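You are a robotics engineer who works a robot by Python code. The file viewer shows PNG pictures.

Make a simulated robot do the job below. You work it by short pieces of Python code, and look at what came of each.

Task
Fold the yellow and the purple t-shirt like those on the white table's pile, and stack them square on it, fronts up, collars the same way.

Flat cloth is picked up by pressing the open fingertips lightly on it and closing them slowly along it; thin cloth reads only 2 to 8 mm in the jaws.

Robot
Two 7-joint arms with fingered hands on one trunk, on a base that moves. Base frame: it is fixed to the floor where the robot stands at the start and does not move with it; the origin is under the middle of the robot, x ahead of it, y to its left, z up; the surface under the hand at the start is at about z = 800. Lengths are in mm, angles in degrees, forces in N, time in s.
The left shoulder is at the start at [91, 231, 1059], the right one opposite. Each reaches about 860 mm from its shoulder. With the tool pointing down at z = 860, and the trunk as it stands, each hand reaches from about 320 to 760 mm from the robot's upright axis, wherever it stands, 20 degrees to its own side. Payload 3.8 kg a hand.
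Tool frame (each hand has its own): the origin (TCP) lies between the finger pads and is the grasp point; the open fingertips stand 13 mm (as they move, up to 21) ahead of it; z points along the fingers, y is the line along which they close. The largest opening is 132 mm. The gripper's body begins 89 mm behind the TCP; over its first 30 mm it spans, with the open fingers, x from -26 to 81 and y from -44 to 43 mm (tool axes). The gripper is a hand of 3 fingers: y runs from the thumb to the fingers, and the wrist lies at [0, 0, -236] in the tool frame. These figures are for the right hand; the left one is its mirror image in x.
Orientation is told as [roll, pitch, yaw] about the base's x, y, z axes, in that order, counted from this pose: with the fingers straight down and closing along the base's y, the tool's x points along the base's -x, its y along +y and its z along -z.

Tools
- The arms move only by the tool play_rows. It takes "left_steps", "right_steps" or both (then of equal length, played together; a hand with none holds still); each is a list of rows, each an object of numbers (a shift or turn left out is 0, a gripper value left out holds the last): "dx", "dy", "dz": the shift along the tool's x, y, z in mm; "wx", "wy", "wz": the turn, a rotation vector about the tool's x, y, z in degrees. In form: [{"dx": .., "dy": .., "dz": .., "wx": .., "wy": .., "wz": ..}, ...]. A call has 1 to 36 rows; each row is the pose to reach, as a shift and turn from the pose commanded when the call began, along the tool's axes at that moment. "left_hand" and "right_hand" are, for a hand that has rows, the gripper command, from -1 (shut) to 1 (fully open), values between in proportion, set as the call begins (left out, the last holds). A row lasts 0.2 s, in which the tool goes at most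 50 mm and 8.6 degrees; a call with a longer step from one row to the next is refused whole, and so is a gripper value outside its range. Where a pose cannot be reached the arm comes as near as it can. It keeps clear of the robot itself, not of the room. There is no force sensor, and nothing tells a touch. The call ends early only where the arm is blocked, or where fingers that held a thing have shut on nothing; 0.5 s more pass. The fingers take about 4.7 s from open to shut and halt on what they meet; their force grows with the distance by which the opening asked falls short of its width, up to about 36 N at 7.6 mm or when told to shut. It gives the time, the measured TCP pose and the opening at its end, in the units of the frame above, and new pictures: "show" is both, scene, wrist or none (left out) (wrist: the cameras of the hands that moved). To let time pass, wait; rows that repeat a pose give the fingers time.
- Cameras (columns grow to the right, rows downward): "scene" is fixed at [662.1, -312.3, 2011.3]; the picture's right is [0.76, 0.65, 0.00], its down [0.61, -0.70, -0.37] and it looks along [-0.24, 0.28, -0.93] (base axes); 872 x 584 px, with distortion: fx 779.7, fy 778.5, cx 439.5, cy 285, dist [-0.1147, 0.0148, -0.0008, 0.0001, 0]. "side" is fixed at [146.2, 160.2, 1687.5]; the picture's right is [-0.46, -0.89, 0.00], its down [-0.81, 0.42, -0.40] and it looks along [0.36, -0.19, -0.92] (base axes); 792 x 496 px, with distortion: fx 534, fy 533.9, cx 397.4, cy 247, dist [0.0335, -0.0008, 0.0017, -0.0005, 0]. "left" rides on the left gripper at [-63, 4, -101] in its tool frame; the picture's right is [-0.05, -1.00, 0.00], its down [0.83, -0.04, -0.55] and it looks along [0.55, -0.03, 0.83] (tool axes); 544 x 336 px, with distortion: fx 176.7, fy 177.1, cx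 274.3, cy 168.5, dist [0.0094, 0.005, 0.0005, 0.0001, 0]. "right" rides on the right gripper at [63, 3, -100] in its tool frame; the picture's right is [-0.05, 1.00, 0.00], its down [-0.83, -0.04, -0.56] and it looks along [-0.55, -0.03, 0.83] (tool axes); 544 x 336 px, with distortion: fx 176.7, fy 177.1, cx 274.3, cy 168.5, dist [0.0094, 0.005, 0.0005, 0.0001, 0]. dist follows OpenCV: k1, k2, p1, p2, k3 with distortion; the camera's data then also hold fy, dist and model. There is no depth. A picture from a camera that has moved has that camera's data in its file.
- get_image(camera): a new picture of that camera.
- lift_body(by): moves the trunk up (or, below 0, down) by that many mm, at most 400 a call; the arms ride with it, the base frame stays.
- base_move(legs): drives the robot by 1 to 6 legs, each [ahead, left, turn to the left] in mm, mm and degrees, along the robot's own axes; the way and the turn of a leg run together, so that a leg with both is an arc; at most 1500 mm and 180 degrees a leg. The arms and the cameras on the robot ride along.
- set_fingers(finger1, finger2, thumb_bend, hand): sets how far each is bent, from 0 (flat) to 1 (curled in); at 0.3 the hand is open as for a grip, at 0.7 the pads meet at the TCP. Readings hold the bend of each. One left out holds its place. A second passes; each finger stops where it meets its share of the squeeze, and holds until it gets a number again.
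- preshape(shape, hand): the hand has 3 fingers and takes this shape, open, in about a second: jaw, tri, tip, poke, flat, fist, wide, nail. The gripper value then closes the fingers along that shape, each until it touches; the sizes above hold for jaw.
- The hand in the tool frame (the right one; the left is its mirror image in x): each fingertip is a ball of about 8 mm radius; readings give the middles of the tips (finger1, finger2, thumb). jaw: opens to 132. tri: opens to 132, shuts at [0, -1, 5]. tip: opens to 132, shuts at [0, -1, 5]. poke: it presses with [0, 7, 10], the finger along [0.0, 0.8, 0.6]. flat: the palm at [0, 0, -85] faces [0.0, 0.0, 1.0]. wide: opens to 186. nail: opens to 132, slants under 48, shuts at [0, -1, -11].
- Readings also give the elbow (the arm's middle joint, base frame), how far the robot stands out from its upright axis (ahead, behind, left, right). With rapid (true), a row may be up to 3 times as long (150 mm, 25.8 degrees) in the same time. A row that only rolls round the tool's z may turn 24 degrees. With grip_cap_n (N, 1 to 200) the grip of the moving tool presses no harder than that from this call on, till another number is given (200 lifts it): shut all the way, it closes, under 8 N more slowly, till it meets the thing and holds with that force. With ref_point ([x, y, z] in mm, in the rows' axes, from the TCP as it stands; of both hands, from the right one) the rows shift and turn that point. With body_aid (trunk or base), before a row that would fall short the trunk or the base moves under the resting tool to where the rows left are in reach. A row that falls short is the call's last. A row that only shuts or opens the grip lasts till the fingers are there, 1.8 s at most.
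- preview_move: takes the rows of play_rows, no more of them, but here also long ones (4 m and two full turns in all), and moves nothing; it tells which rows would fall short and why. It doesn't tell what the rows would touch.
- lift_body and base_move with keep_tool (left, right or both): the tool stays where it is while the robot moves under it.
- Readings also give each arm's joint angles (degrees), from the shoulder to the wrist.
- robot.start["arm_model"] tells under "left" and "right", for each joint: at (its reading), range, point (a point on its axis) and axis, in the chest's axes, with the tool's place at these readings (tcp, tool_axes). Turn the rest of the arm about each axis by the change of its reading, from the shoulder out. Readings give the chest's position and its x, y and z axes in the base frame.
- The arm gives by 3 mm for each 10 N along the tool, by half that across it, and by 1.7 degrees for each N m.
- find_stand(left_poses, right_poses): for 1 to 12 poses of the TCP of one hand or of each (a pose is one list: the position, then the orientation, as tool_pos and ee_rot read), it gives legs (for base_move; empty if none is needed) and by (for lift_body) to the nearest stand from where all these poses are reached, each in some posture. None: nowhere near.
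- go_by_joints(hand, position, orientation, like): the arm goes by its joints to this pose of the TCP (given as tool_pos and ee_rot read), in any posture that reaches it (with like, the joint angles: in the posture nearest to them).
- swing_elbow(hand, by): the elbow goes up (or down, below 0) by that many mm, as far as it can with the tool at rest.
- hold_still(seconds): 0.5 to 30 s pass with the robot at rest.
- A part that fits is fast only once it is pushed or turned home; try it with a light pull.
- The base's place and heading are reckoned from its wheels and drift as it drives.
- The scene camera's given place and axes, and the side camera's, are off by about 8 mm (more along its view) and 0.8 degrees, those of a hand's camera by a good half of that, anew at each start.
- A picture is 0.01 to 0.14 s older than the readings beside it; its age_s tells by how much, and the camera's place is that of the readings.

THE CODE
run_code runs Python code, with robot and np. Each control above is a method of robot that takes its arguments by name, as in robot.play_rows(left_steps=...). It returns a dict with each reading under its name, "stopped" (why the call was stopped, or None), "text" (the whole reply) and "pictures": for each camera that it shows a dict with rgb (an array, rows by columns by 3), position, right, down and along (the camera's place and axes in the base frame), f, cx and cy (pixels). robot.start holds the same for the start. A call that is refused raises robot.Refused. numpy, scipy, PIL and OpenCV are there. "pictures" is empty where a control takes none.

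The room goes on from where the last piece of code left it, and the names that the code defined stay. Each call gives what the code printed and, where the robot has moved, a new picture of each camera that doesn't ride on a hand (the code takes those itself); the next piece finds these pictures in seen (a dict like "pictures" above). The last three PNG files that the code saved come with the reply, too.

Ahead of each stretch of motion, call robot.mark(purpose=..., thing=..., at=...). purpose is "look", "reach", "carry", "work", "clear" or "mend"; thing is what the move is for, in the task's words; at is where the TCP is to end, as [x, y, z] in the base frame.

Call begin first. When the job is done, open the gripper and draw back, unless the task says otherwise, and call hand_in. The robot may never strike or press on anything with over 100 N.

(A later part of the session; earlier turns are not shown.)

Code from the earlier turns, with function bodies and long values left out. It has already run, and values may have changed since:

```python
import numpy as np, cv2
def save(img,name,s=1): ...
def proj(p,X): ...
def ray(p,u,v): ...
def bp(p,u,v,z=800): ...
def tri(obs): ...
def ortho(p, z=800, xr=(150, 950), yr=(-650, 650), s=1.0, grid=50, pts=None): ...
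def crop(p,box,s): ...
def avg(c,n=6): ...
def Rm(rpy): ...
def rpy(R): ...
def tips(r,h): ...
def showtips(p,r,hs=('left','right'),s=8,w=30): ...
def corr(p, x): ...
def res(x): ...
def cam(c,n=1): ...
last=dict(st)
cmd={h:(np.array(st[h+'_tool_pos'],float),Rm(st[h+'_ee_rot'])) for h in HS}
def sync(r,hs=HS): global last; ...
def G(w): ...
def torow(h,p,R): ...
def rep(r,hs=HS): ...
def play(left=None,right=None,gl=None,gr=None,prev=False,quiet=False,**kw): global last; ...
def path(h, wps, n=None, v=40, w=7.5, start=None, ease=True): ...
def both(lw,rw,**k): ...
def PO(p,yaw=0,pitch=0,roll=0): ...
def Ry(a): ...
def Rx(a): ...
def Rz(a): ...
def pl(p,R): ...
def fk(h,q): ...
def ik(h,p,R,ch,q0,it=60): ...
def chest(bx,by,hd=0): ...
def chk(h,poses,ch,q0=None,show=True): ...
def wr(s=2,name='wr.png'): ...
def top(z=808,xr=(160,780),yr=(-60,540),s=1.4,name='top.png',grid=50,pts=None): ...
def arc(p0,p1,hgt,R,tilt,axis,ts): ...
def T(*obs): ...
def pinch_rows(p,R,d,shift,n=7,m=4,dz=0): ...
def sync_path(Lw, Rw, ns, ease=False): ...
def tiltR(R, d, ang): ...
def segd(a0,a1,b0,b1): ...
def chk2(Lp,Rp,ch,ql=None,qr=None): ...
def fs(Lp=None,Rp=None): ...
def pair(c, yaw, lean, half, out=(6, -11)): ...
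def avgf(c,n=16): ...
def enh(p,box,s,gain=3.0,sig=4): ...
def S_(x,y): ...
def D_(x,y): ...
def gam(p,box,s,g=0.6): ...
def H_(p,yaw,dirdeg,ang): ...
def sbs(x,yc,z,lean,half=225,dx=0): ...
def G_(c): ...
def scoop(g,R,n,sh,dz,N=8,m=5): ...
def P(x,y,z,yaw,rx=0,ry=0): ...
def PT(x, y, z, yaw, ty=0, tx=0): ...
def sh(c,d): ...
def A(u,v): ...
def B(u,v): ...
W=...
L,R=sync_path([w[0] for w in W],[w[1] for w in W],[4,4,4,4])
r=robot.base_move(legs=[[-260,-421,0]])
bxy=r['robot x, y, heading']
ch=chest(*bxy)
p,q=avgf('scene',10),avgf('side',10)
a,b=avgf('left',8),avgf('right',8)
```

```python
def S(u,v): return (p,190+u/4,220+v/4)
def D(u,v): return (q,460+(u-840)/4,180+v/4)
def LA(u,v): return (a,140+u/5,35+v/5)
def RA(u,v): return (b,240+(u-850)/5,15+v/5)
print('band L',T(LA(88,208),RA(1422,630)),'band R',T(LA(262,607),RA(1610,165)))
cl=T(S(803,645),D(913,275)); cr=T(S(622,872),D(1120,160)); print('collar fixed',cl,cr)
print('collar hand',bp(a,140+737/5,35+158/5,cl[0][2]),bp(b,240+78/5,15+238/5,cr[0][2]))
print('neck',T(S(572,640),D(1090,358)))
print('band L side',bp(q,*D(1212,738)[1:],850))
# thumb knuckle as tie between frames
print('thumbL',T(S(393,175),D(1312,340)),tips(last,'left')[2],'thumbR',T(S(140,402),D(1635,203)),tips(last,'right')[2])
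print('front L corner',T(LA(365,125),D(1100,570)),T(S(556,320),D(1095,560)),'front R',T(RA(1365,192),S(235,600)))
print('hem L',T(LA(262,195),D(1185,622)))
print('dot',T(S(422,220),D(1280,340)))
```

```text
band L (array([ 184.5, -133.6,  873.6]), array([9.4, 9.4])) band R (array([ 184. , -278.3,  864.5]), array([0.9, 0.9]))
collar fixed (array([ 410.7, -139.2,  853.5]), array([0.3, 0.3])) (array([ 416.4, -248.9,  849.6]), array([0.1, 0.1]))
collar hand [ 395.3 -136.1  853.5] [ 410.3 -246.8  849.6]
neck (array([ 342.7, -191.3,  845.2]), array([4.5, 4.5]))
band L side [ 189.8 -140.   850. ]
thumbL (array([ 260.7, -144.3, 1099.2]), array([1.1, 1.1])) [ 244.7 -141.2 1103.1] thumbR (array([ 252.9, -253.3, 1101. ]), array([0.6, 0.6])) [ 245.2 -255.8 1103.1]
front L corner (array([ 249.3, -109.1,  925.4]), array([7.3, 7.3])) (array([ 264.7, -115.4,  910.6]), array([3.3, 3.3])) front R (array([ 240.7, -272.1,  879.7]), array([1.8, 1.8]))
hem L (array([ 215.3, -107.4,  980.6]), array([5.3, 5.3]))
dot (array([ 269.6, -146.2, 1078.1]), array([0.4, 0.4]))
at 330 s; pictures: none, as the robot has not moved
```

```python
W=[pair((295,-198,1090),89.5,-48,58,(7,-10)),pair((345,-198,1068),89.5,-68,58,(7,-10))]
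W2=[pair((330,-198,1000),89.5,-68,58,(7,-10)),pair((265,-198,955),89.5,-62,58,(7,-10)),pair((204,-198,888),89.5,-52,58,(7,-10))]
chk2([w[0] for w in W+W2],[w[1] for w in W+W2],ch)
L,R=sync_path([w[0] for w in W+W2],[w[1] for w in W+W2],[4,5,3,3,4])
r=play(left=L,right=R,prev=True)
if 'every row' in r['text']:
    robot.mark(purpose='carry',thing='folded purple t-shirt, onto the pile',at=[204,-140,888])
    r=play(left=L[:9],right=R[:9])
    p,q=avgf('scene',8),avgf('side',8); a,b=wr()
    save(np.hstack([gam(p,(210,240,420,480),4),gam(q,(450,130,690,370),4)]),'a.png')
```

```text
[ 296. -140. 1090.] [ 294. -256. 1090.] e 0 0 d 143 [ 146.   62.  -85.  105. -104.   74.   76.] [ 133.   61.  -66.  106.   70.  -82. -107.]
   [ 346. -140. 1068.] [ 344. -256. 1068.] e 0 0 d 143 [ 139.   62.  -91.  112. -137.   67.   92.] [125.  61. -72. 112.  40. -73. -97.]
   [ 331. -140. 1000.] [ 329. -256. 1000.] e 0 0 d 143 [ 133.   61.  -94.  118. -147.   70.  101.] [119.  61. -76. 118.  30. -74. -90.]
   [ 266. -140.  955.] [ 264. -256.  955.] e 0 0 d 143 [ 132.   61.  -94.  129. -145.   78.  106.] [116.  61. -76. 130.  33. -83. -84.]
   [ 205. -140.  888.] [ 203. -256.  888.] e 0 0 d 143 [ 128.   59.  -95.  137. -141.   81.  112.] [112.  59. -77. 137.  36. -87. -77.]
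every row is in reach
left fingertips at the last pose, as now bent (base frame): [[204.0, -129.0, 879.0], [203.0, -153.0, 881.0], [215.0, -141.0, 895.0]]
right fingertips at the last pose, as now bent (base frame): [[205.0, -267.0, 880.0], [202.0, -243.0, 883.0], [217.0, -255.0, 897.0]]
t 332.4 stopped None
  left [345.4, -139.9, 1067.5] [-68.1, 2.5, 83.0] w 5.2 err [-0.1  0.1 -0.5] tips [[-12.1, 6.4, 3.3], [12.0, 4.7, 3.6], [0.2, -12.2, 4.1]] q [137.6, 61.5, -89.3, 111.1, -137.6, 67.6, 90.9]
  right [345.1, -256.1, 1067.9] [-68.4, -3.8, 98.8] w 3.8 err [ 0.6 -0.1 -0.1] tips [[12.2, 4.0, 2.4], [-12.2, 4.2, 2.7], [-0.4, -15.4, 5.0]] q [123.8, 60.6, -71.6, 111.5, 39.1, -72.8, -97.7]
at 333 s; pictures: scene, side, wr.png, a.png
```

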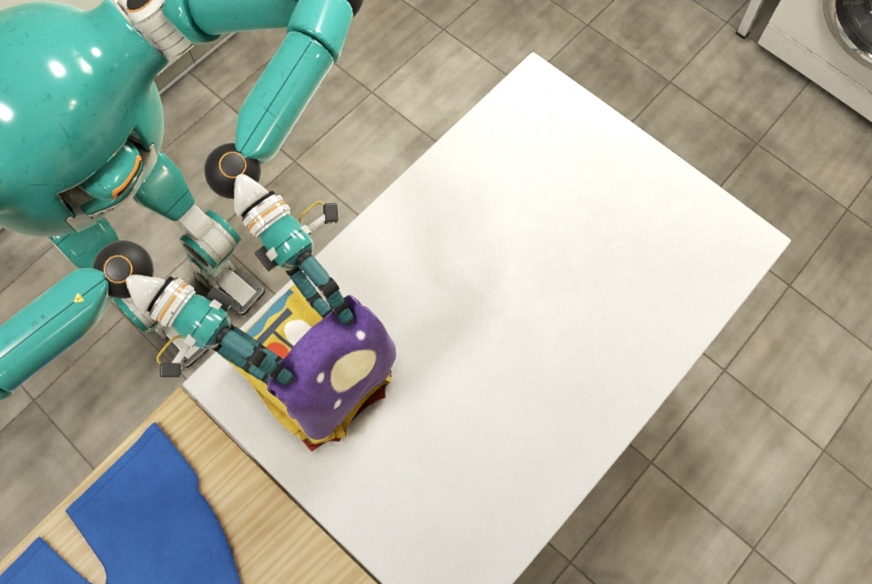

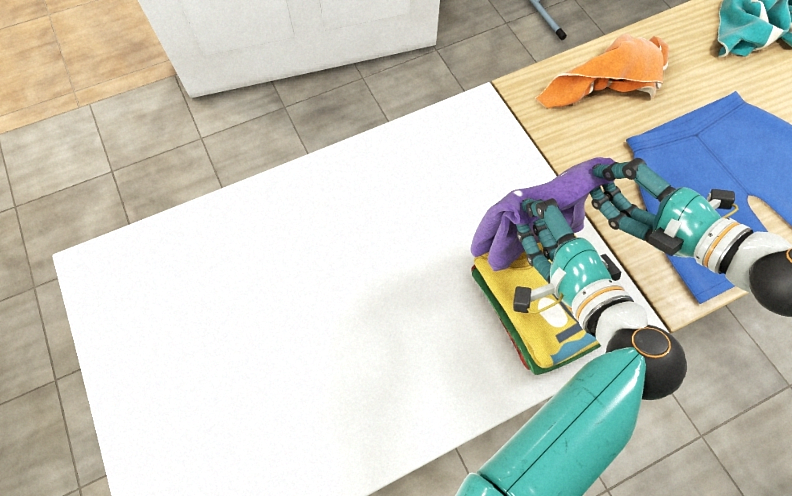

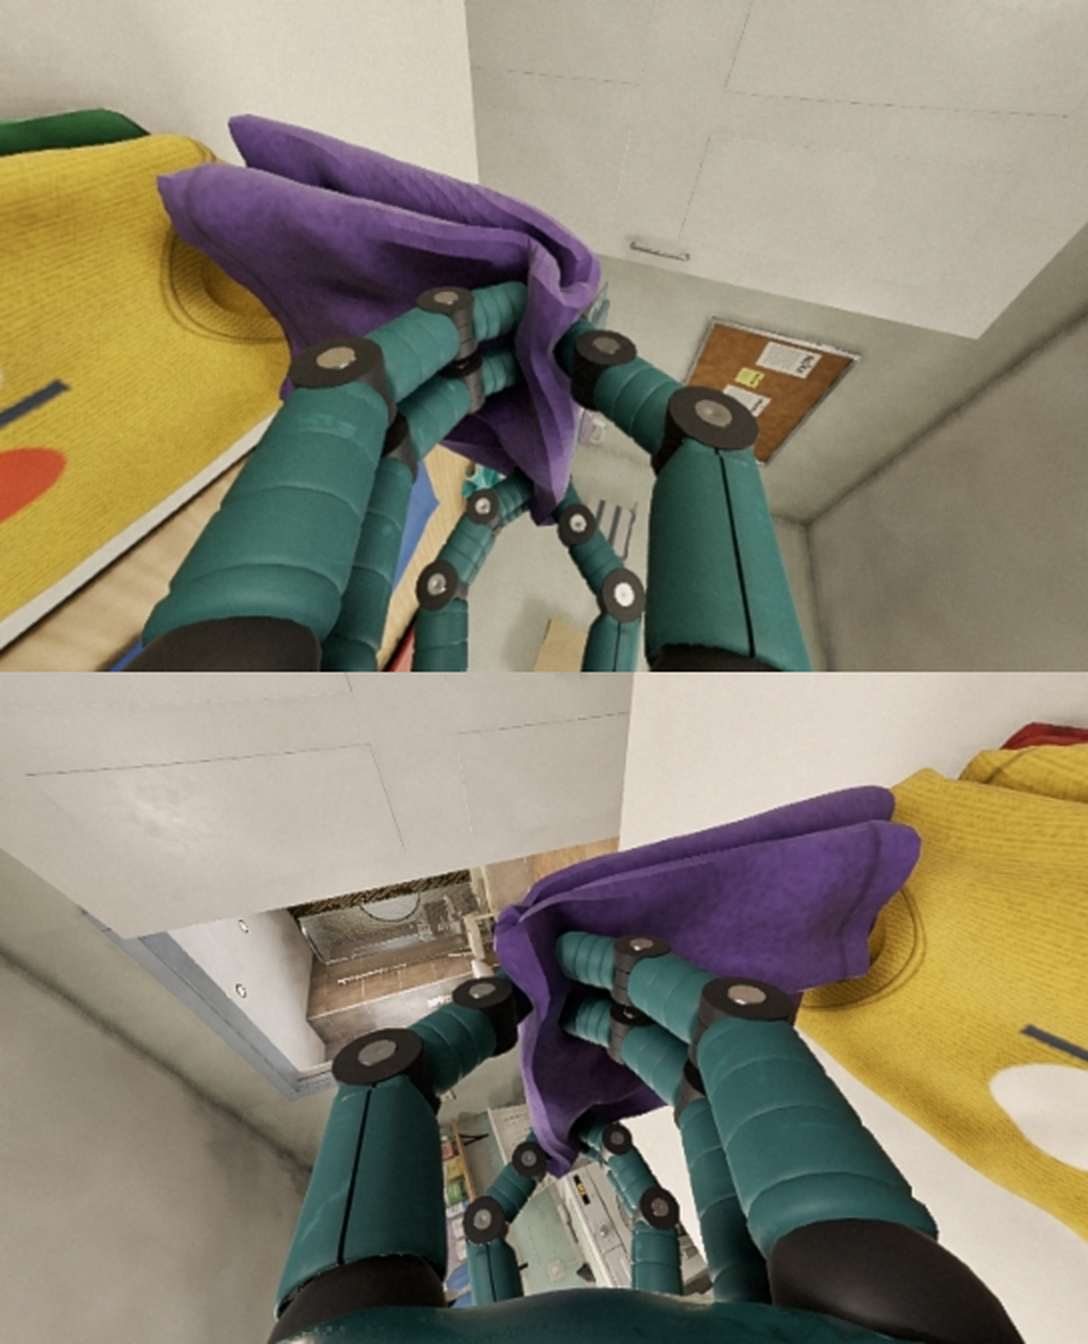

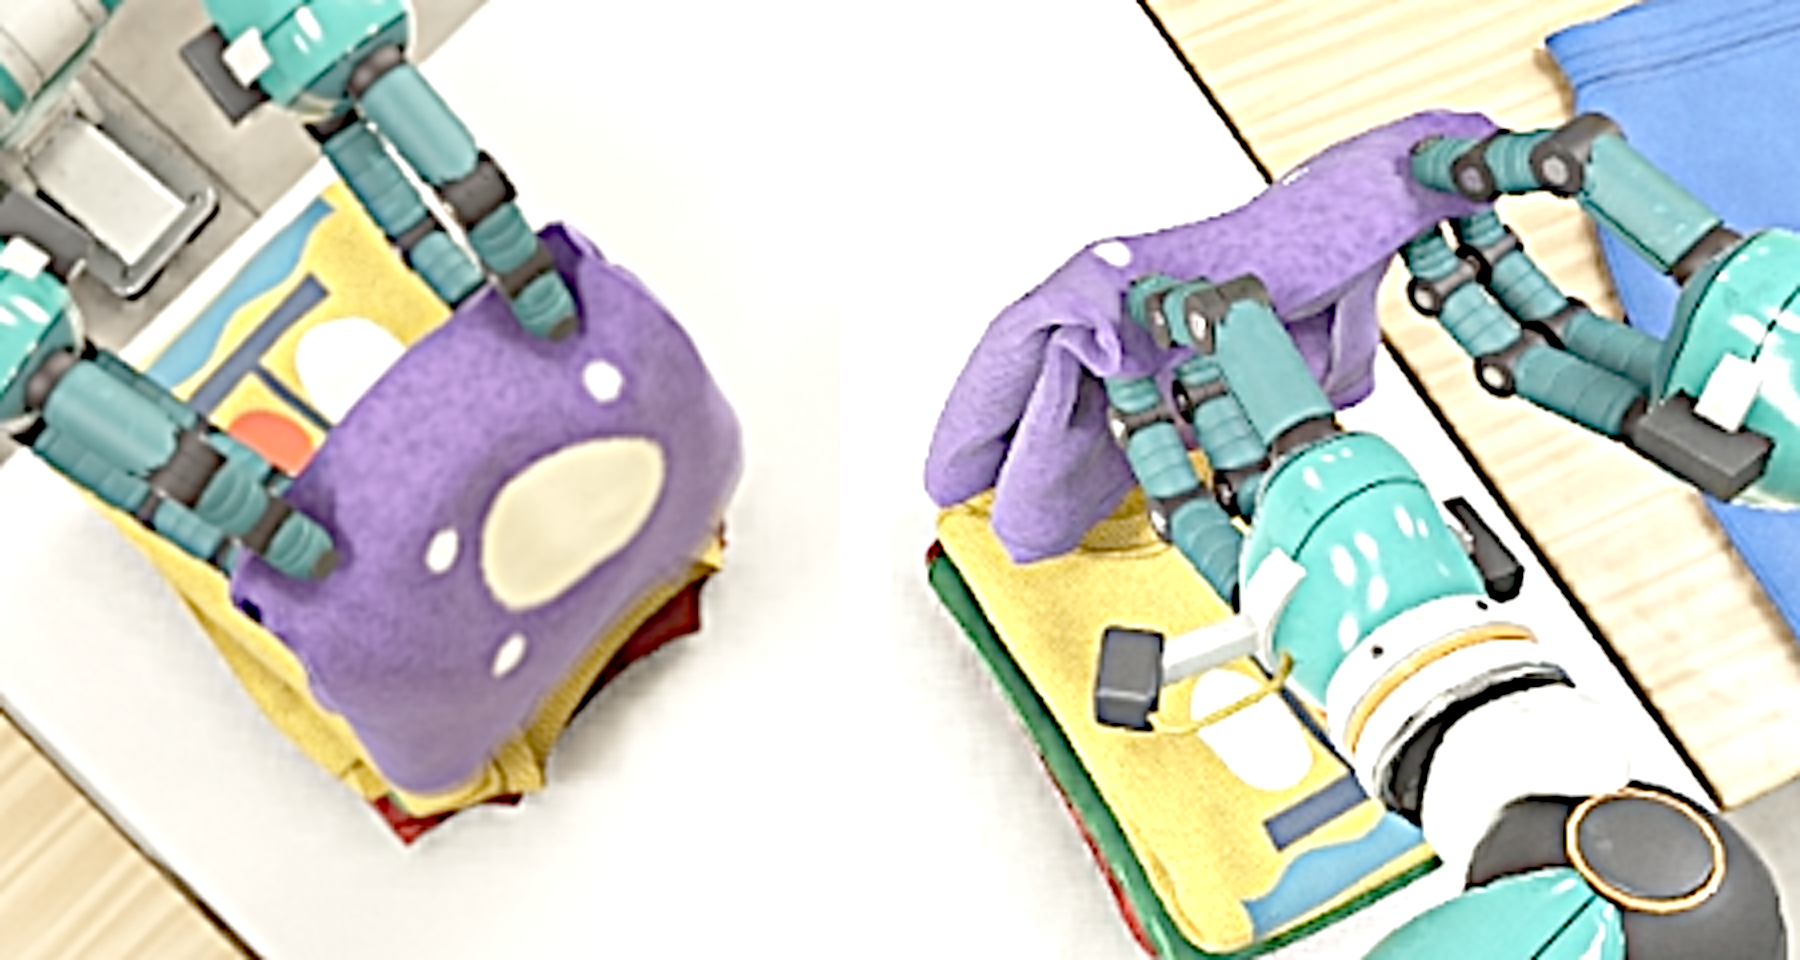

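```python
a_=sh(a,(13,-3,0)); b_=sh(b,(7,-1,0))
def S(u,v): return (p,210+u/4,240+v/4)
def D(u,v): return (q,450+(u-840)/4,130+v/4)
print('front L',T((a_,231/2,122/2),D(935,500)),'front R',T((b_,888/2,(793-672)/2),S(415,785)))
print('hem L',T((a_,160/2,178/2),D(1025,560)),'hem R',T((b_,918/2,(838-672)/2),D(1368,395)))
print('hem mid',T((a_,282/2,390/2),(b_,868/2,(975-672)/2)))
print('dotL',T(S(603,380),D(1112,252)),'dotR',T(S(442,550),D(1295,175)))
save(np.hstack([gam(a,(60,40,320,240),3.3),gam(b,(230,30,490,230),3.3)]),'b.png')
```

```text
front L (array([ 383.4, -102.5,  917.7]), array([2.3, 2.3])) front R (array([ 386.9, -281.4,  883.4]), array([2.2, 2.2]))
hem L (array([ 336.9, -107.1,  951.9]), array([2.6, 2.6])) hem R (array([ 345.8, -279.8,  919.6]), array([3.1, 3.1]))
hem mid (array([ 338.1, -223.5,  921.1]), array([3., 3.]))
dotL (array([ 387.5, -150.4, 1068.3]), array([0.2, 0.2])) dotR (array([ 385.4, -224.2, 1062.8]), array([0.4, 0.4]))
at 333 s; pictures: b.png
```

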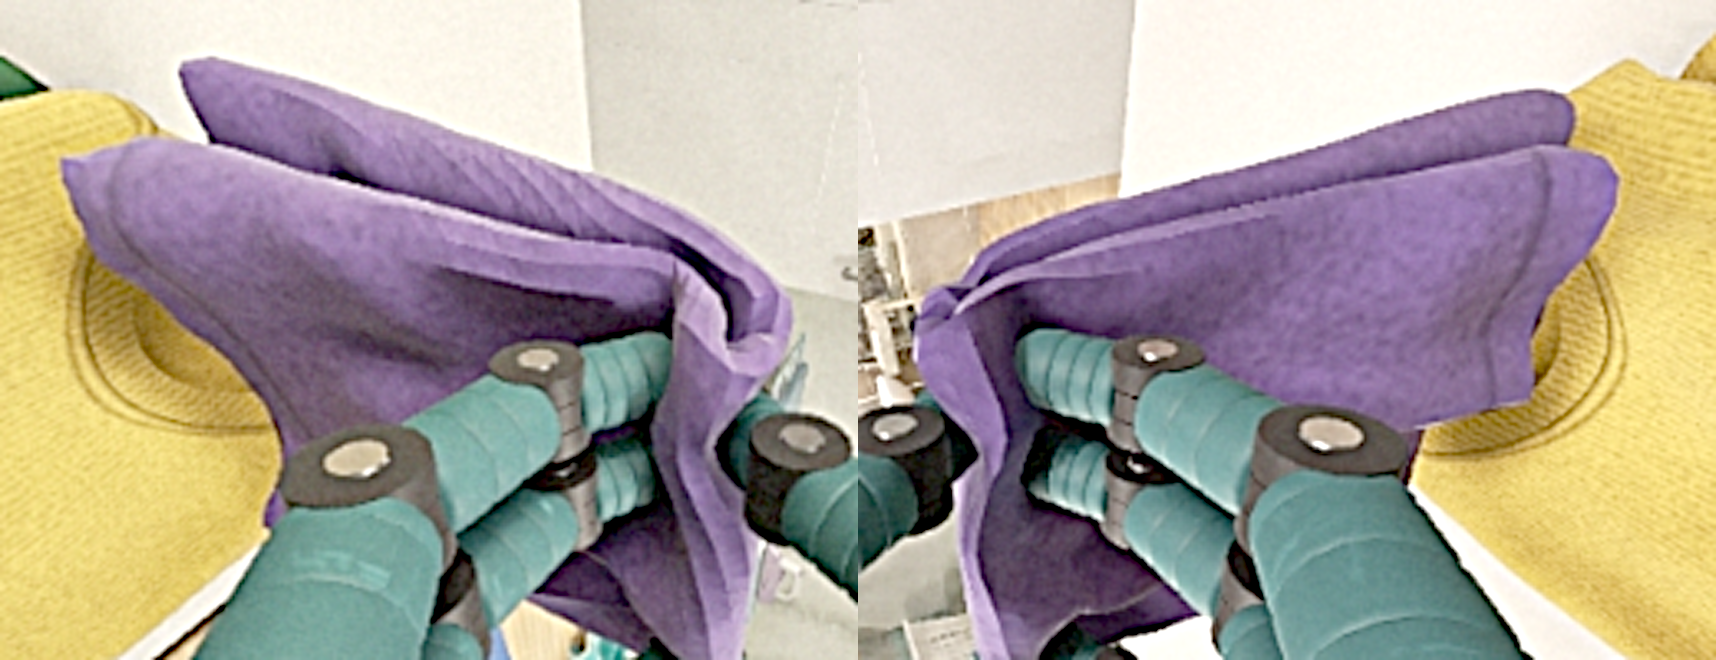

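```python
W=[pair((390,-198,1052),89.5,-68,58,(7,-10)),pair((390,-198,1020),89.5,-68,58,(7,-10)),pair((362,-198,1000),89.5,-66,58,(7,-10)),pair((325,-198,988),89.5,-63,58,(7,-10))]
L,R=sync_path([w[0] for w in W],[w[1] for w in W],[3,2,2,3])
r=play(left=L,right=R)
p,q=avgf('scene',8),avgf('side',8); a,b=wr()
save(np.hstack([gam(p,(210,240,420,480),4),gam(q,(450,130,690,370),4)]),'a.png')
```

```text
t 335.9 stopped None
  left [325.1, -139.7, 987.9] [-63.5, 3.2, 83.3] w 5.2 err [-0.4  0.3 -0.1] tips [[-12.1, 6.4, 3.3], [12.0, 4.7, 3.6], [0.2, -12.2, 4.1]] q [131.3, 60.7, -91.2, 116.4, -142.0, 69.3, 97.2]
  right [324.2, -256.5, 987.5] [-63.7, -4.6, 98.6] w 3.8 err [-0.3 -0.5 -0.5] tips [[12.2, 4.0, 2.4], [-12.2, 3.6, 4.8], [-0.4, -15.4, 5.0]] q [117.3, 60.3, -74.0, 116.9, 35.2, -73.8, -91.9]
at 336 s; pictures: scene, side, wr.png, a.png
```

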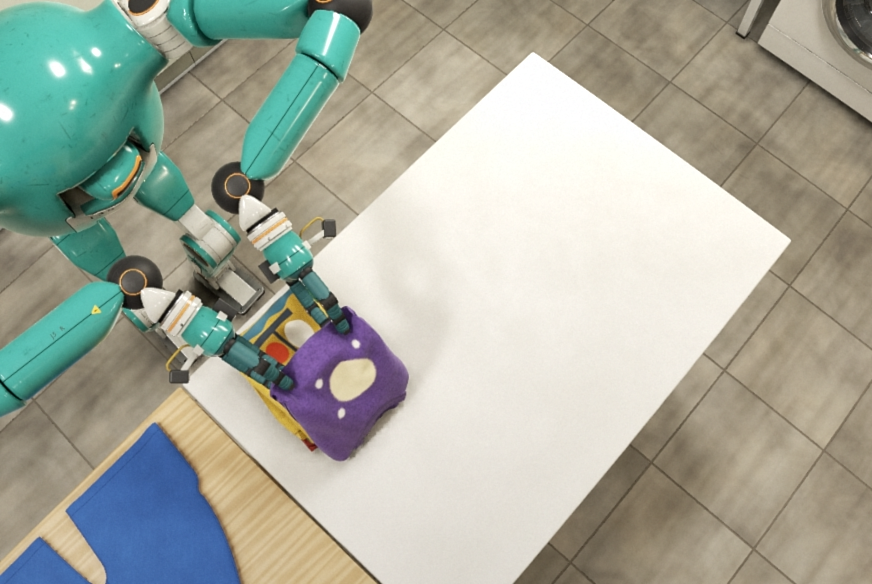

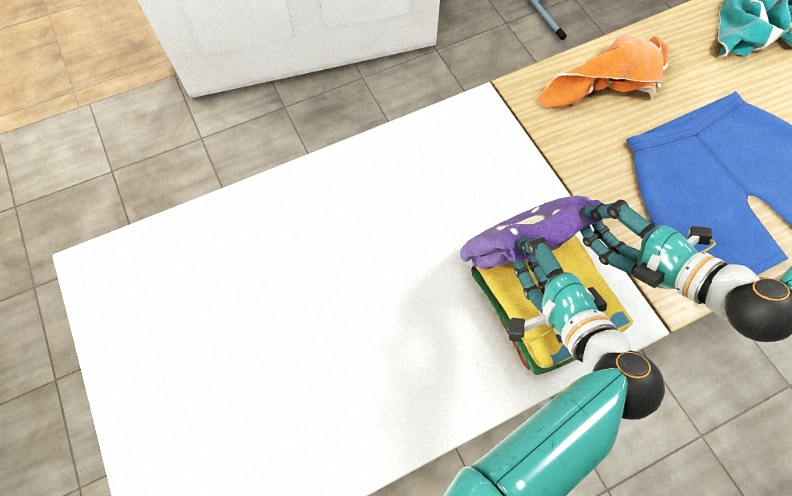

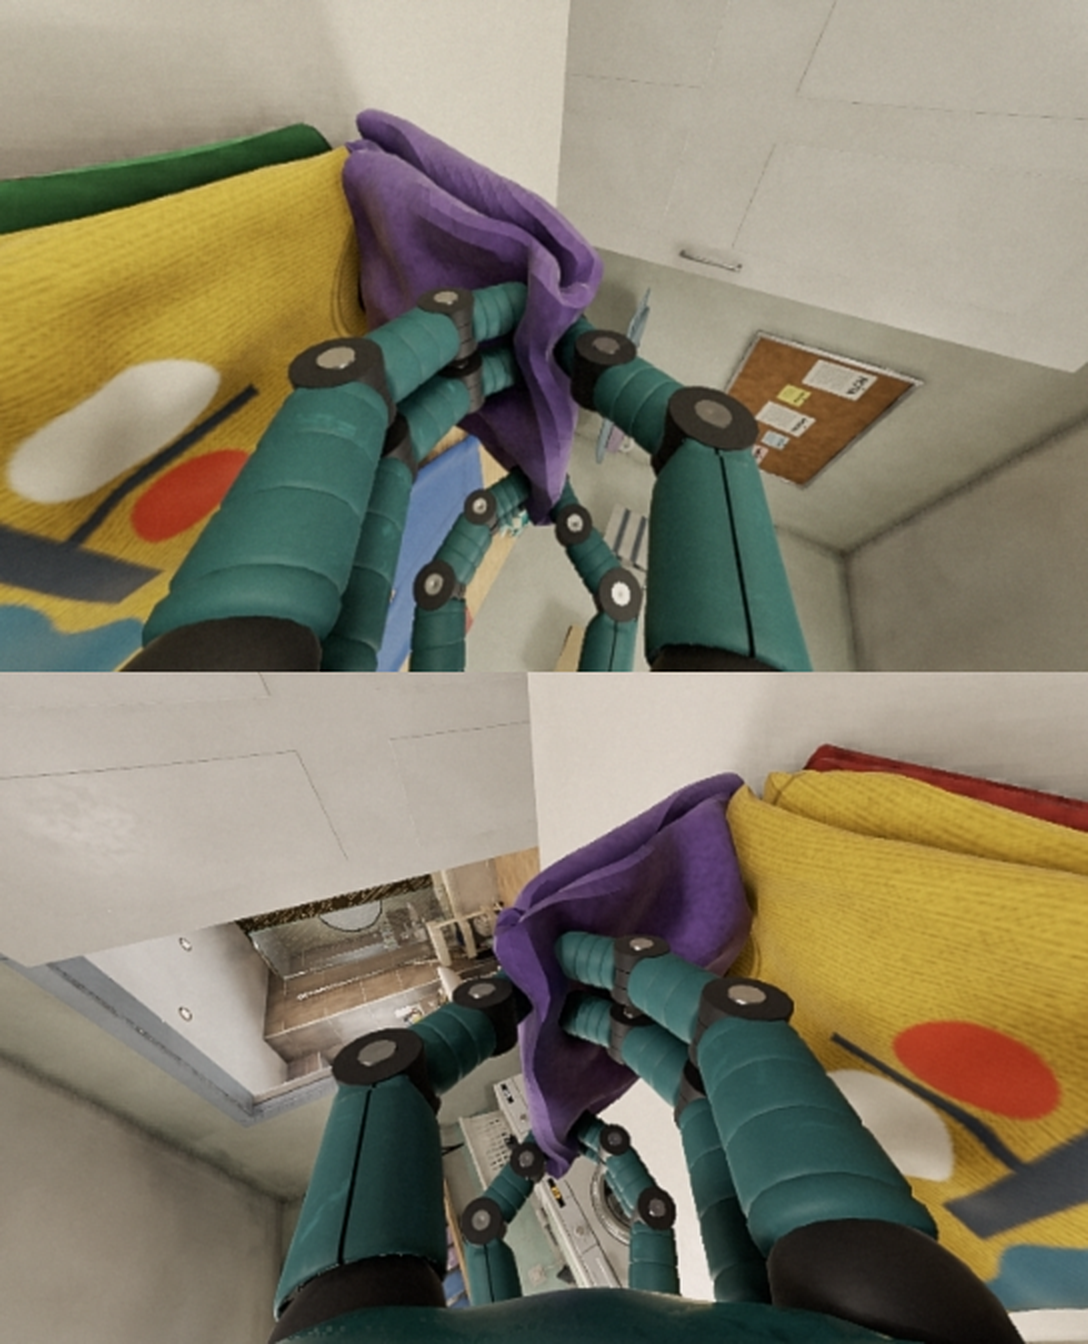

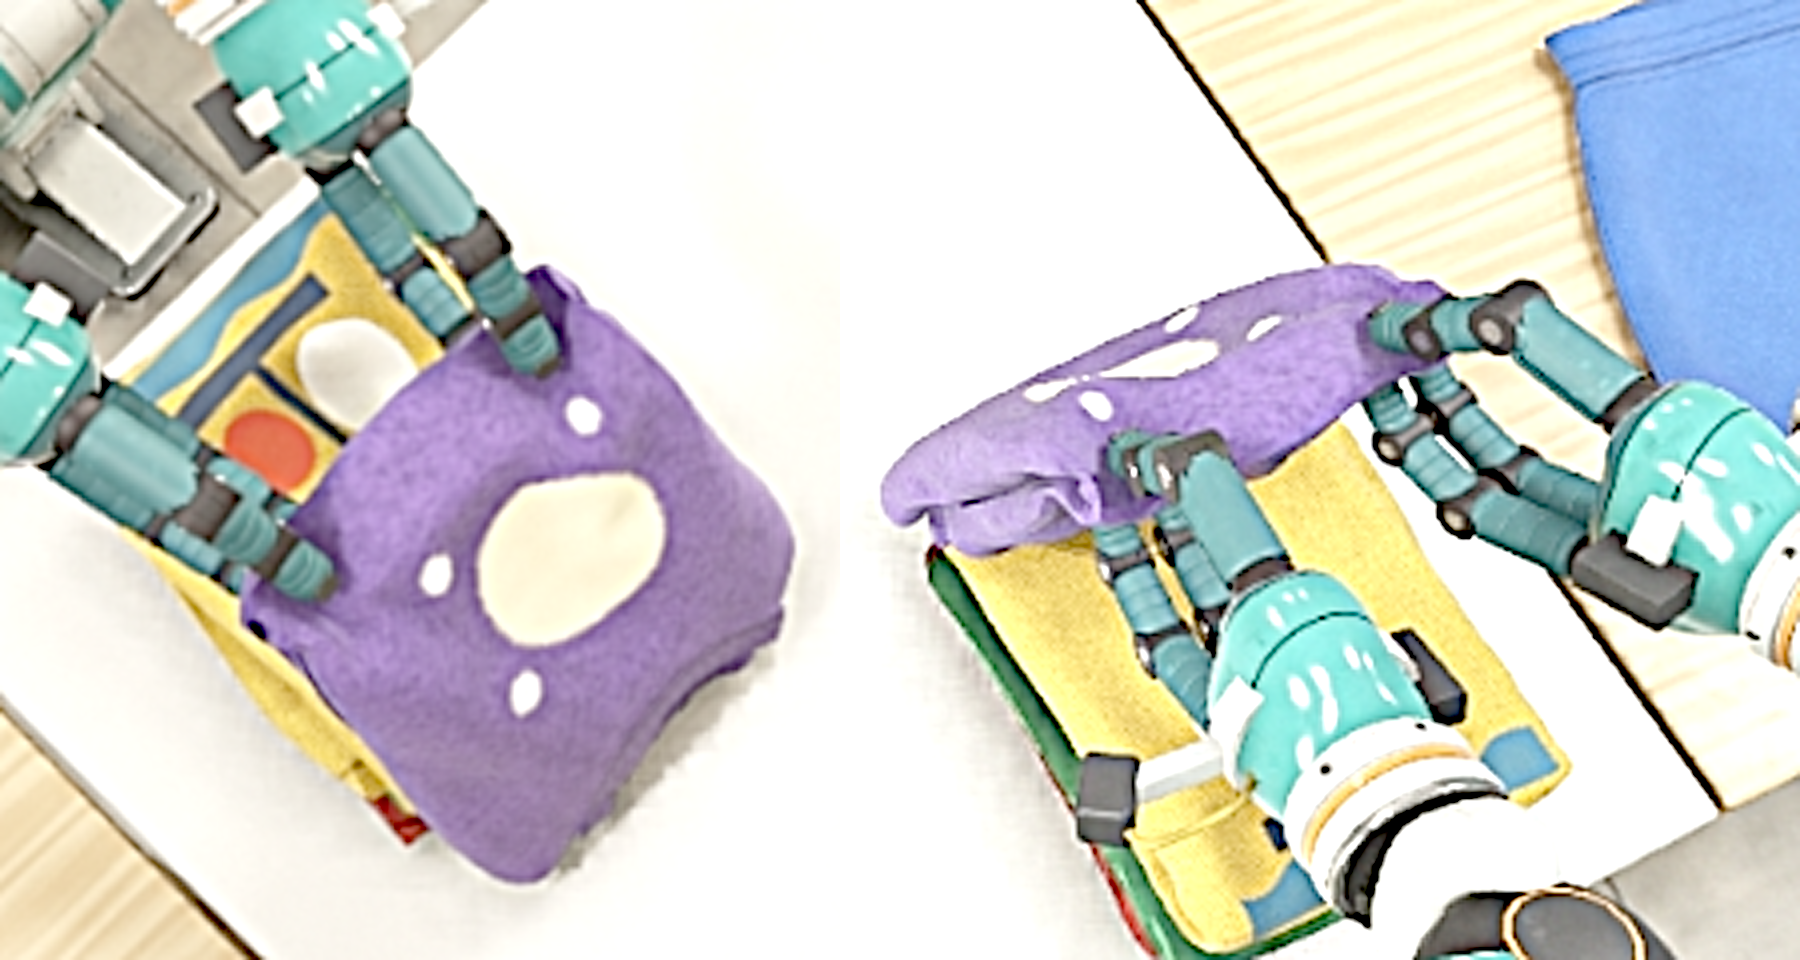

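```python
print(cmd)
top(z=880,xr=(140,520),yr=(-370,-30),s=2.2)
wr()
```

```text
{'left': (array([ 325.5, -140. ,  988. ]), array([[-0.1, -0.5,  0.9],
       [-1. ,  0. , -0.1],
       [ 0.1, -0.9, -0.5]])), 'right': (array([ 324.5, -256. ,  988. ]), array([[ 0.1, -0.5,  0.9],
       [-1. ,  0. ,  0.2],
       [-0.1, -0.9, -0.4]]))}
at 336 s; pictures: top.png, wr.png
```

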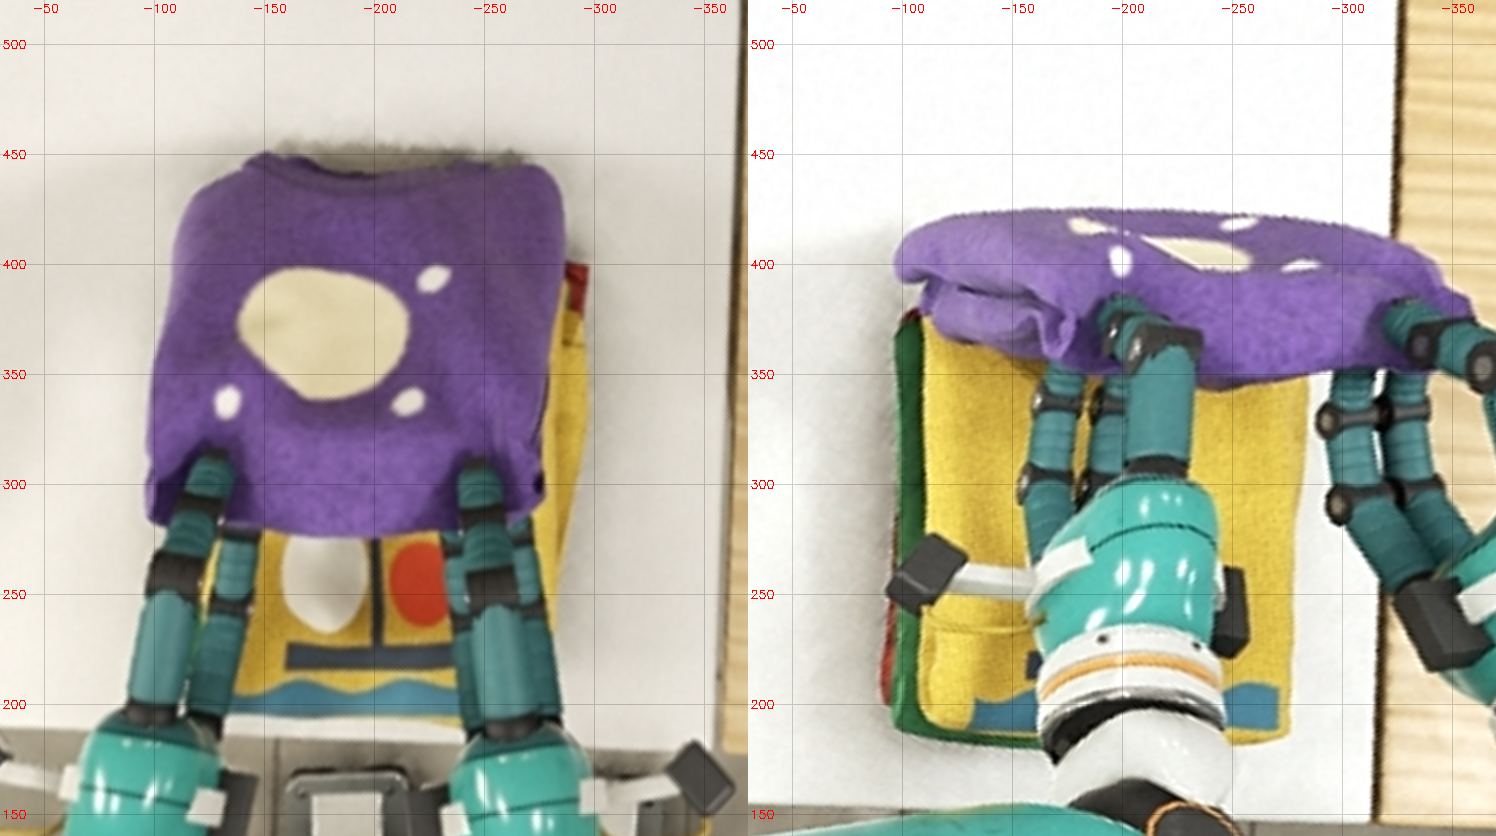

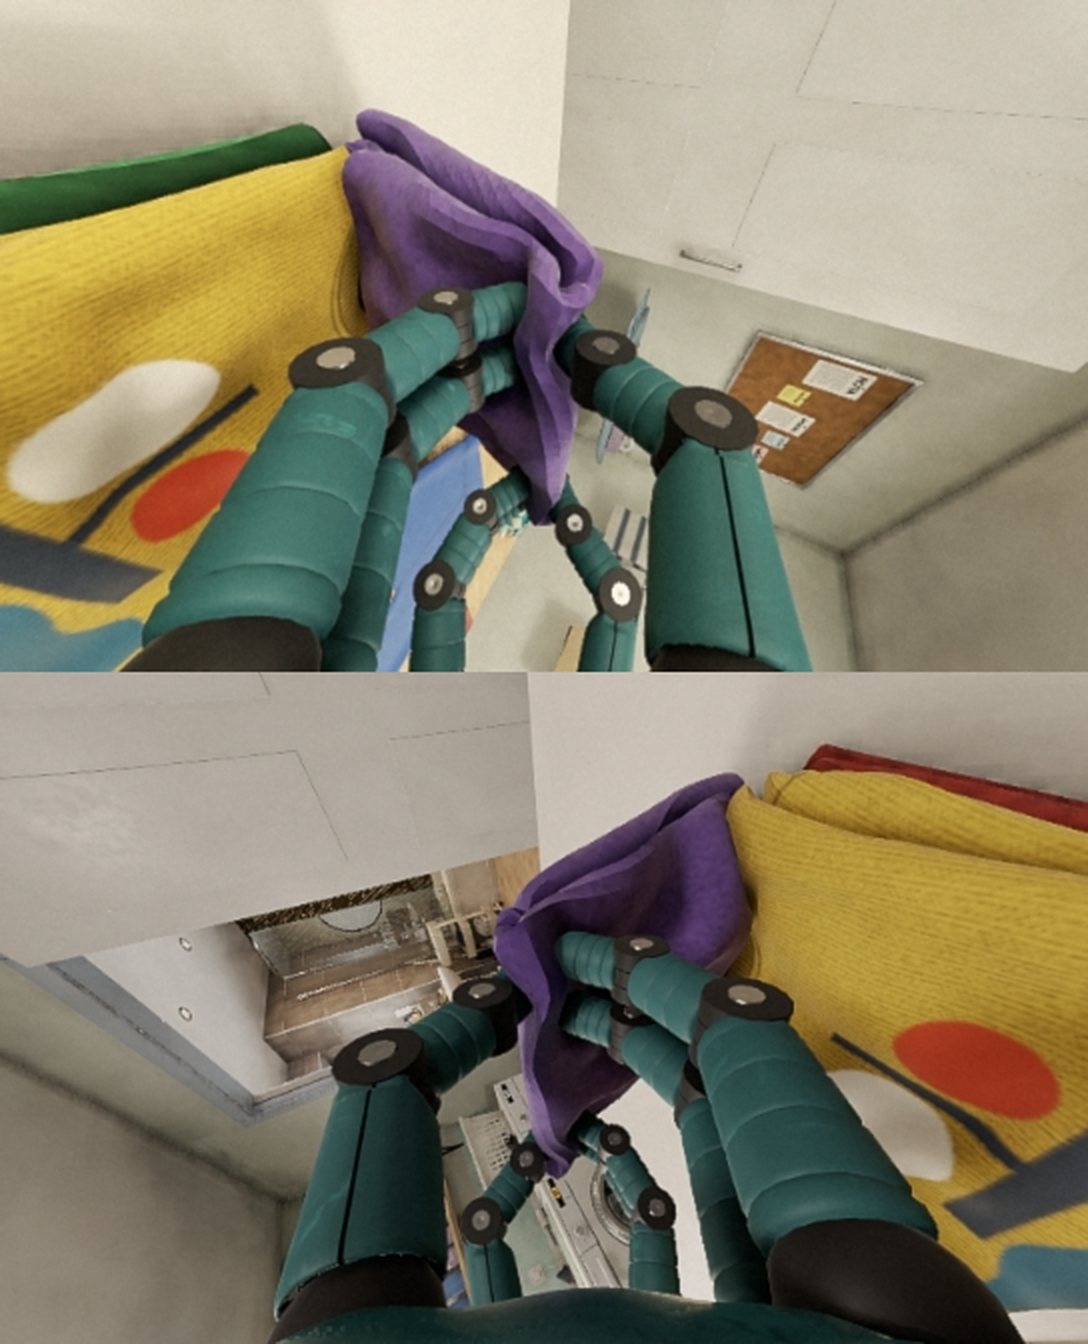

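```python
W=[pair((265,-198,955),89.5,-60,58,(7,-10)),pair((226,-198,918),89.5,-55,58,(7,-10))]
L,R=sync_path([w[0] for w in W],[w[1] for w in W],[6,6])
robot.mark(purpose="carry",thing="purple t-shirt",at=[226,-198,918])
r=play(left=L,right=R)
top(z=875,xr=(140,520),yr=(-370,-30),s=2.2)
wr()
```

```text
t 339.1 stopped None
  left [226.7, -140.3, 917.9] [-55.5, 4.0, 83.7] w 5.2 err [ 0.2 -0.3 -0.1] tips [[-12.1, 6.4, 3.3], [12.7, 6.1, 4.3], [0.2, -12.2, 4.1]] q [128.4, 60.5, -92.4, 133.3, -140.9, 80.1, 108.3]
  right [225.8, -256.1, 917.5] [-55.2, -5.7, 97.7] w 3.5 err [ 0.3 -0.1 -0.5] tips [[12.2, 4.0, 2.4], [-12.2, 3.6, 4.8], [-0.3, -14.4, 4.8]] q [112.8, 60.3, -74.6, 133.6, 37.0, -85.5, -81.6]
at 341 s; pictures: scene, side, top.png, wr.png
```

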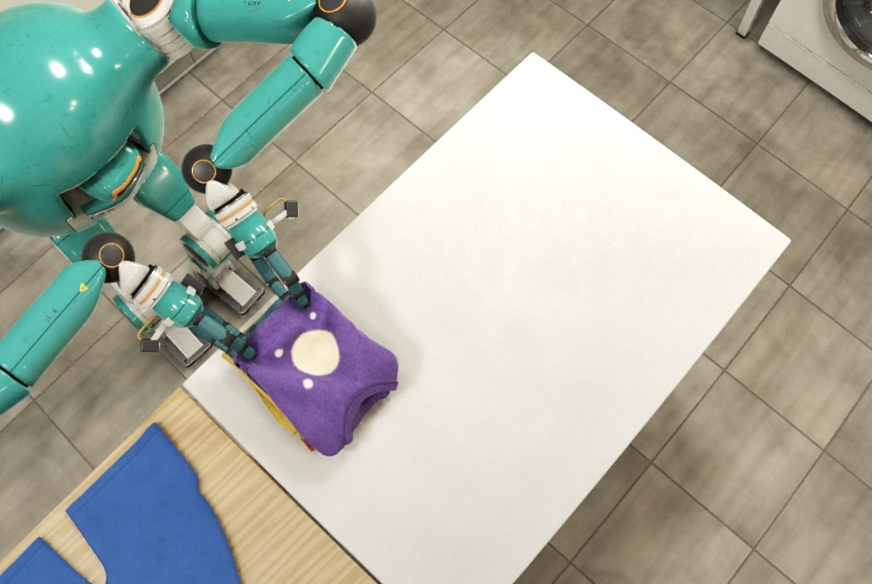

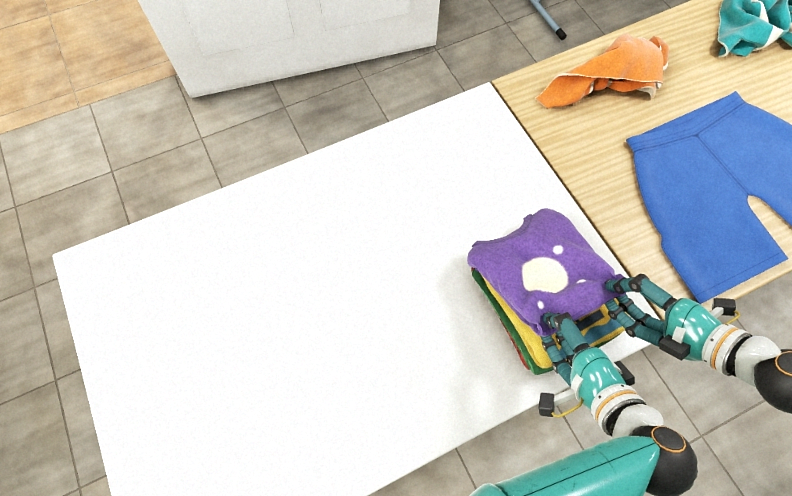

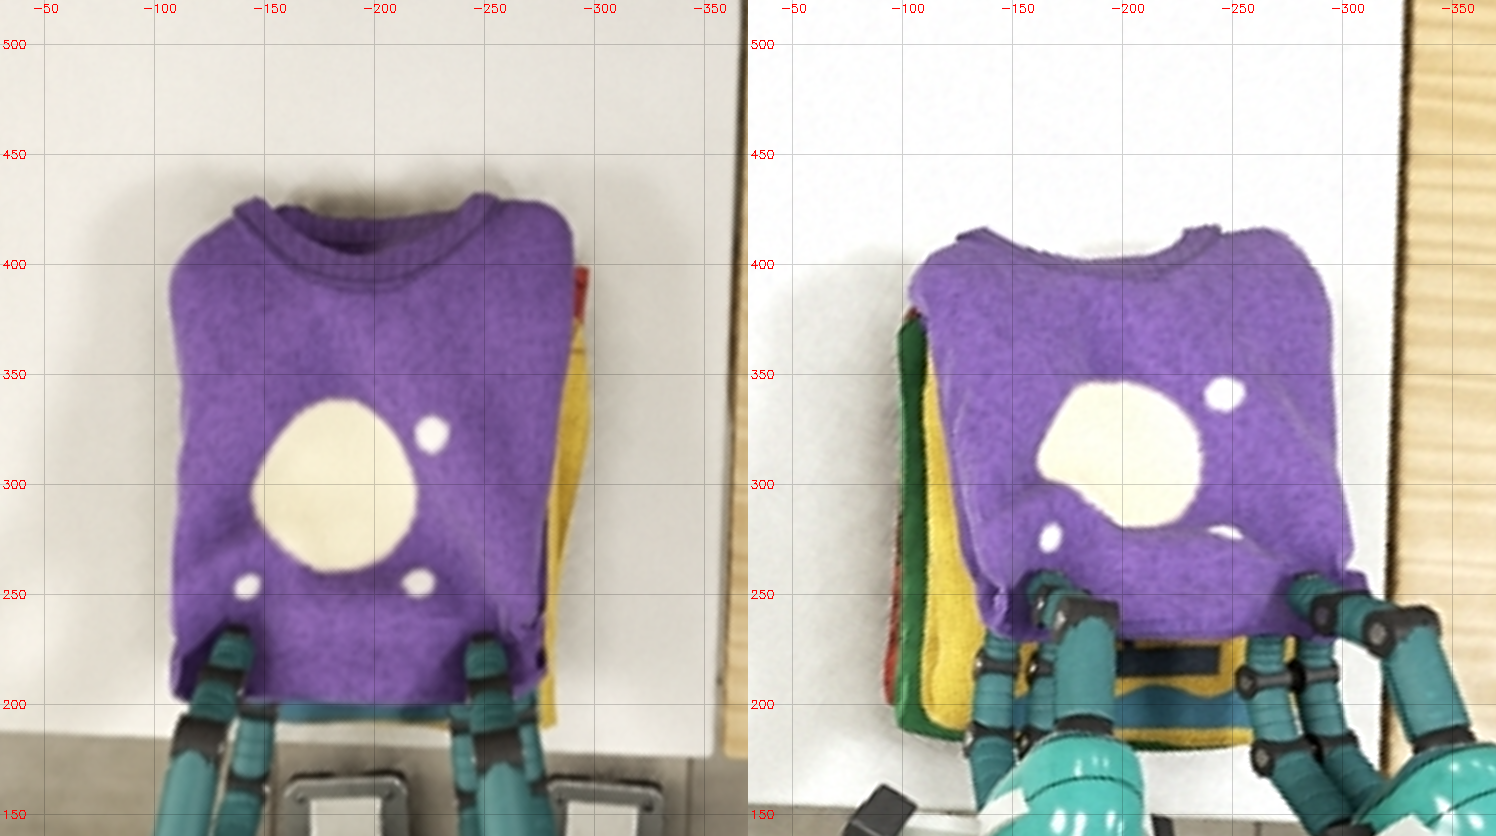

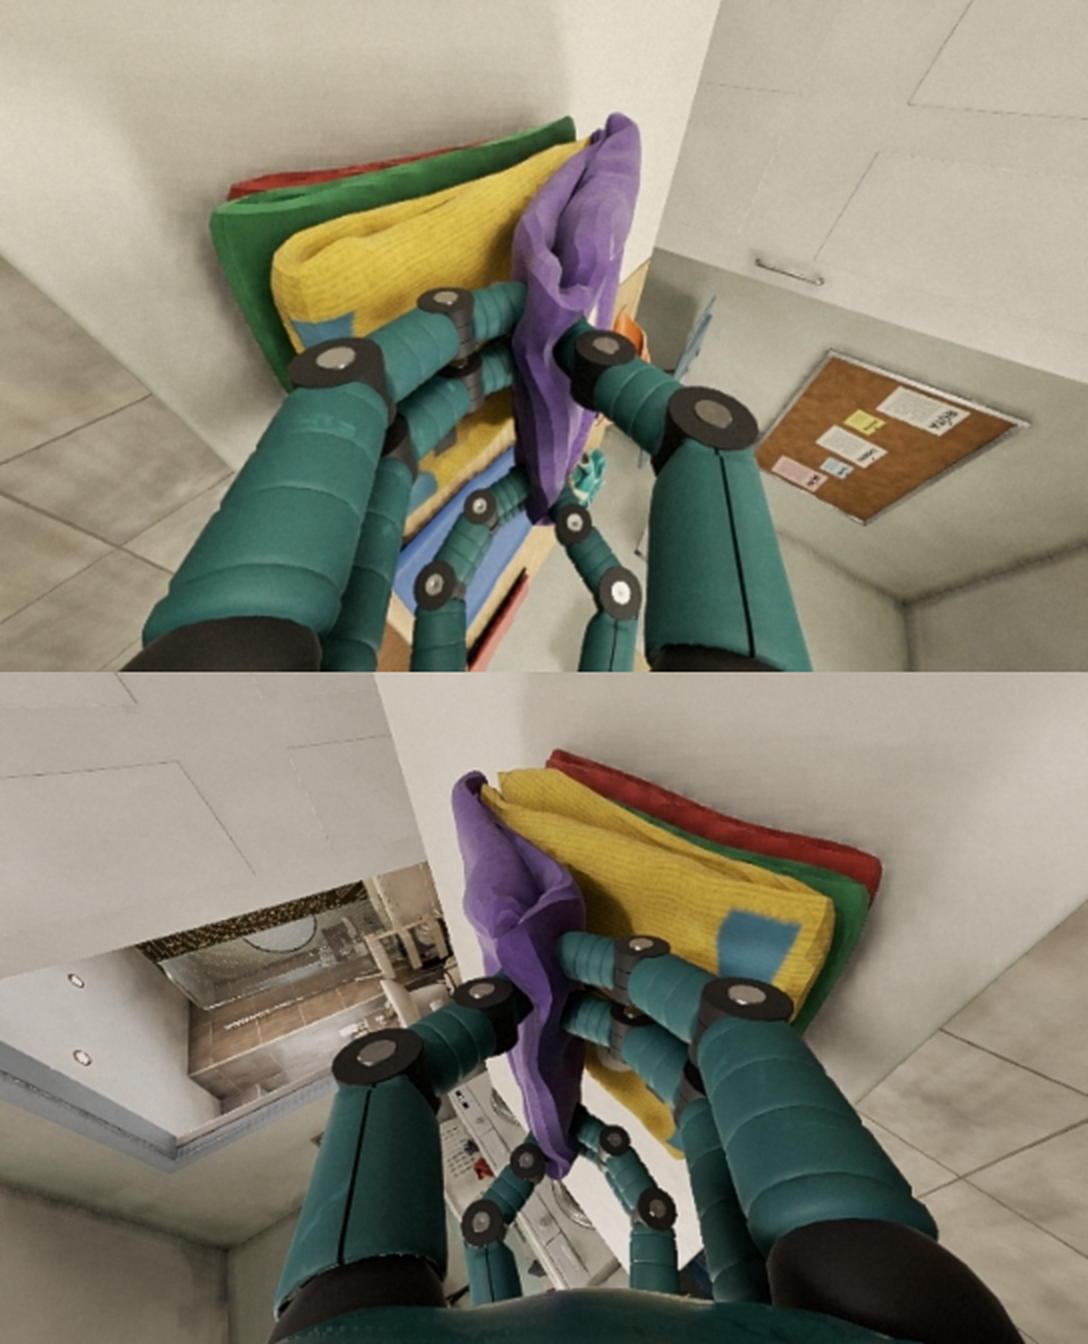

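```python
W=[pair((204,-198,890),89.5,-53,58,(7,-10))]
L,R=sync_path([w[0] for w in W],[w[1] for w in W],[5])
robot.mark(purpose="carry",thing="purple t-shirt",at=[204,-198,890])
r=play(left=L,right=R)
top(z=868,xr=(140,470),yr=(-350,-50),s=2.4)
wr()
```

```text
t 342.8 stopped None
  left [204.6, -139.7, 890.3] [-53.4, 4.1, 83.9] w 5.2 err [0.1 0.3 0.3] tips [[-12.1, 6.4, 3.3], [12.7, 6.1, 4.3], [0.2, -12.2, 4.1]] q [127.2, 59.3, -94.4, 136.4, -142.2, 82.1, 112.0]
  right [203.3, -256.1, 889.8] [-53.5, -6.1, 97.6] w 3.5 err [-0.2 -0.1 -0.2] tips [[12.2, 4.0, 2.4], [-12.2, 3.6, 4.8], [-0.3, -14.4, 4.8]] q [111.2, 59.4, -77.0, 136.9, 34.9, -87.5, -77.8]
at 345 s; pictures: scene, side, top.png, wr.png
```

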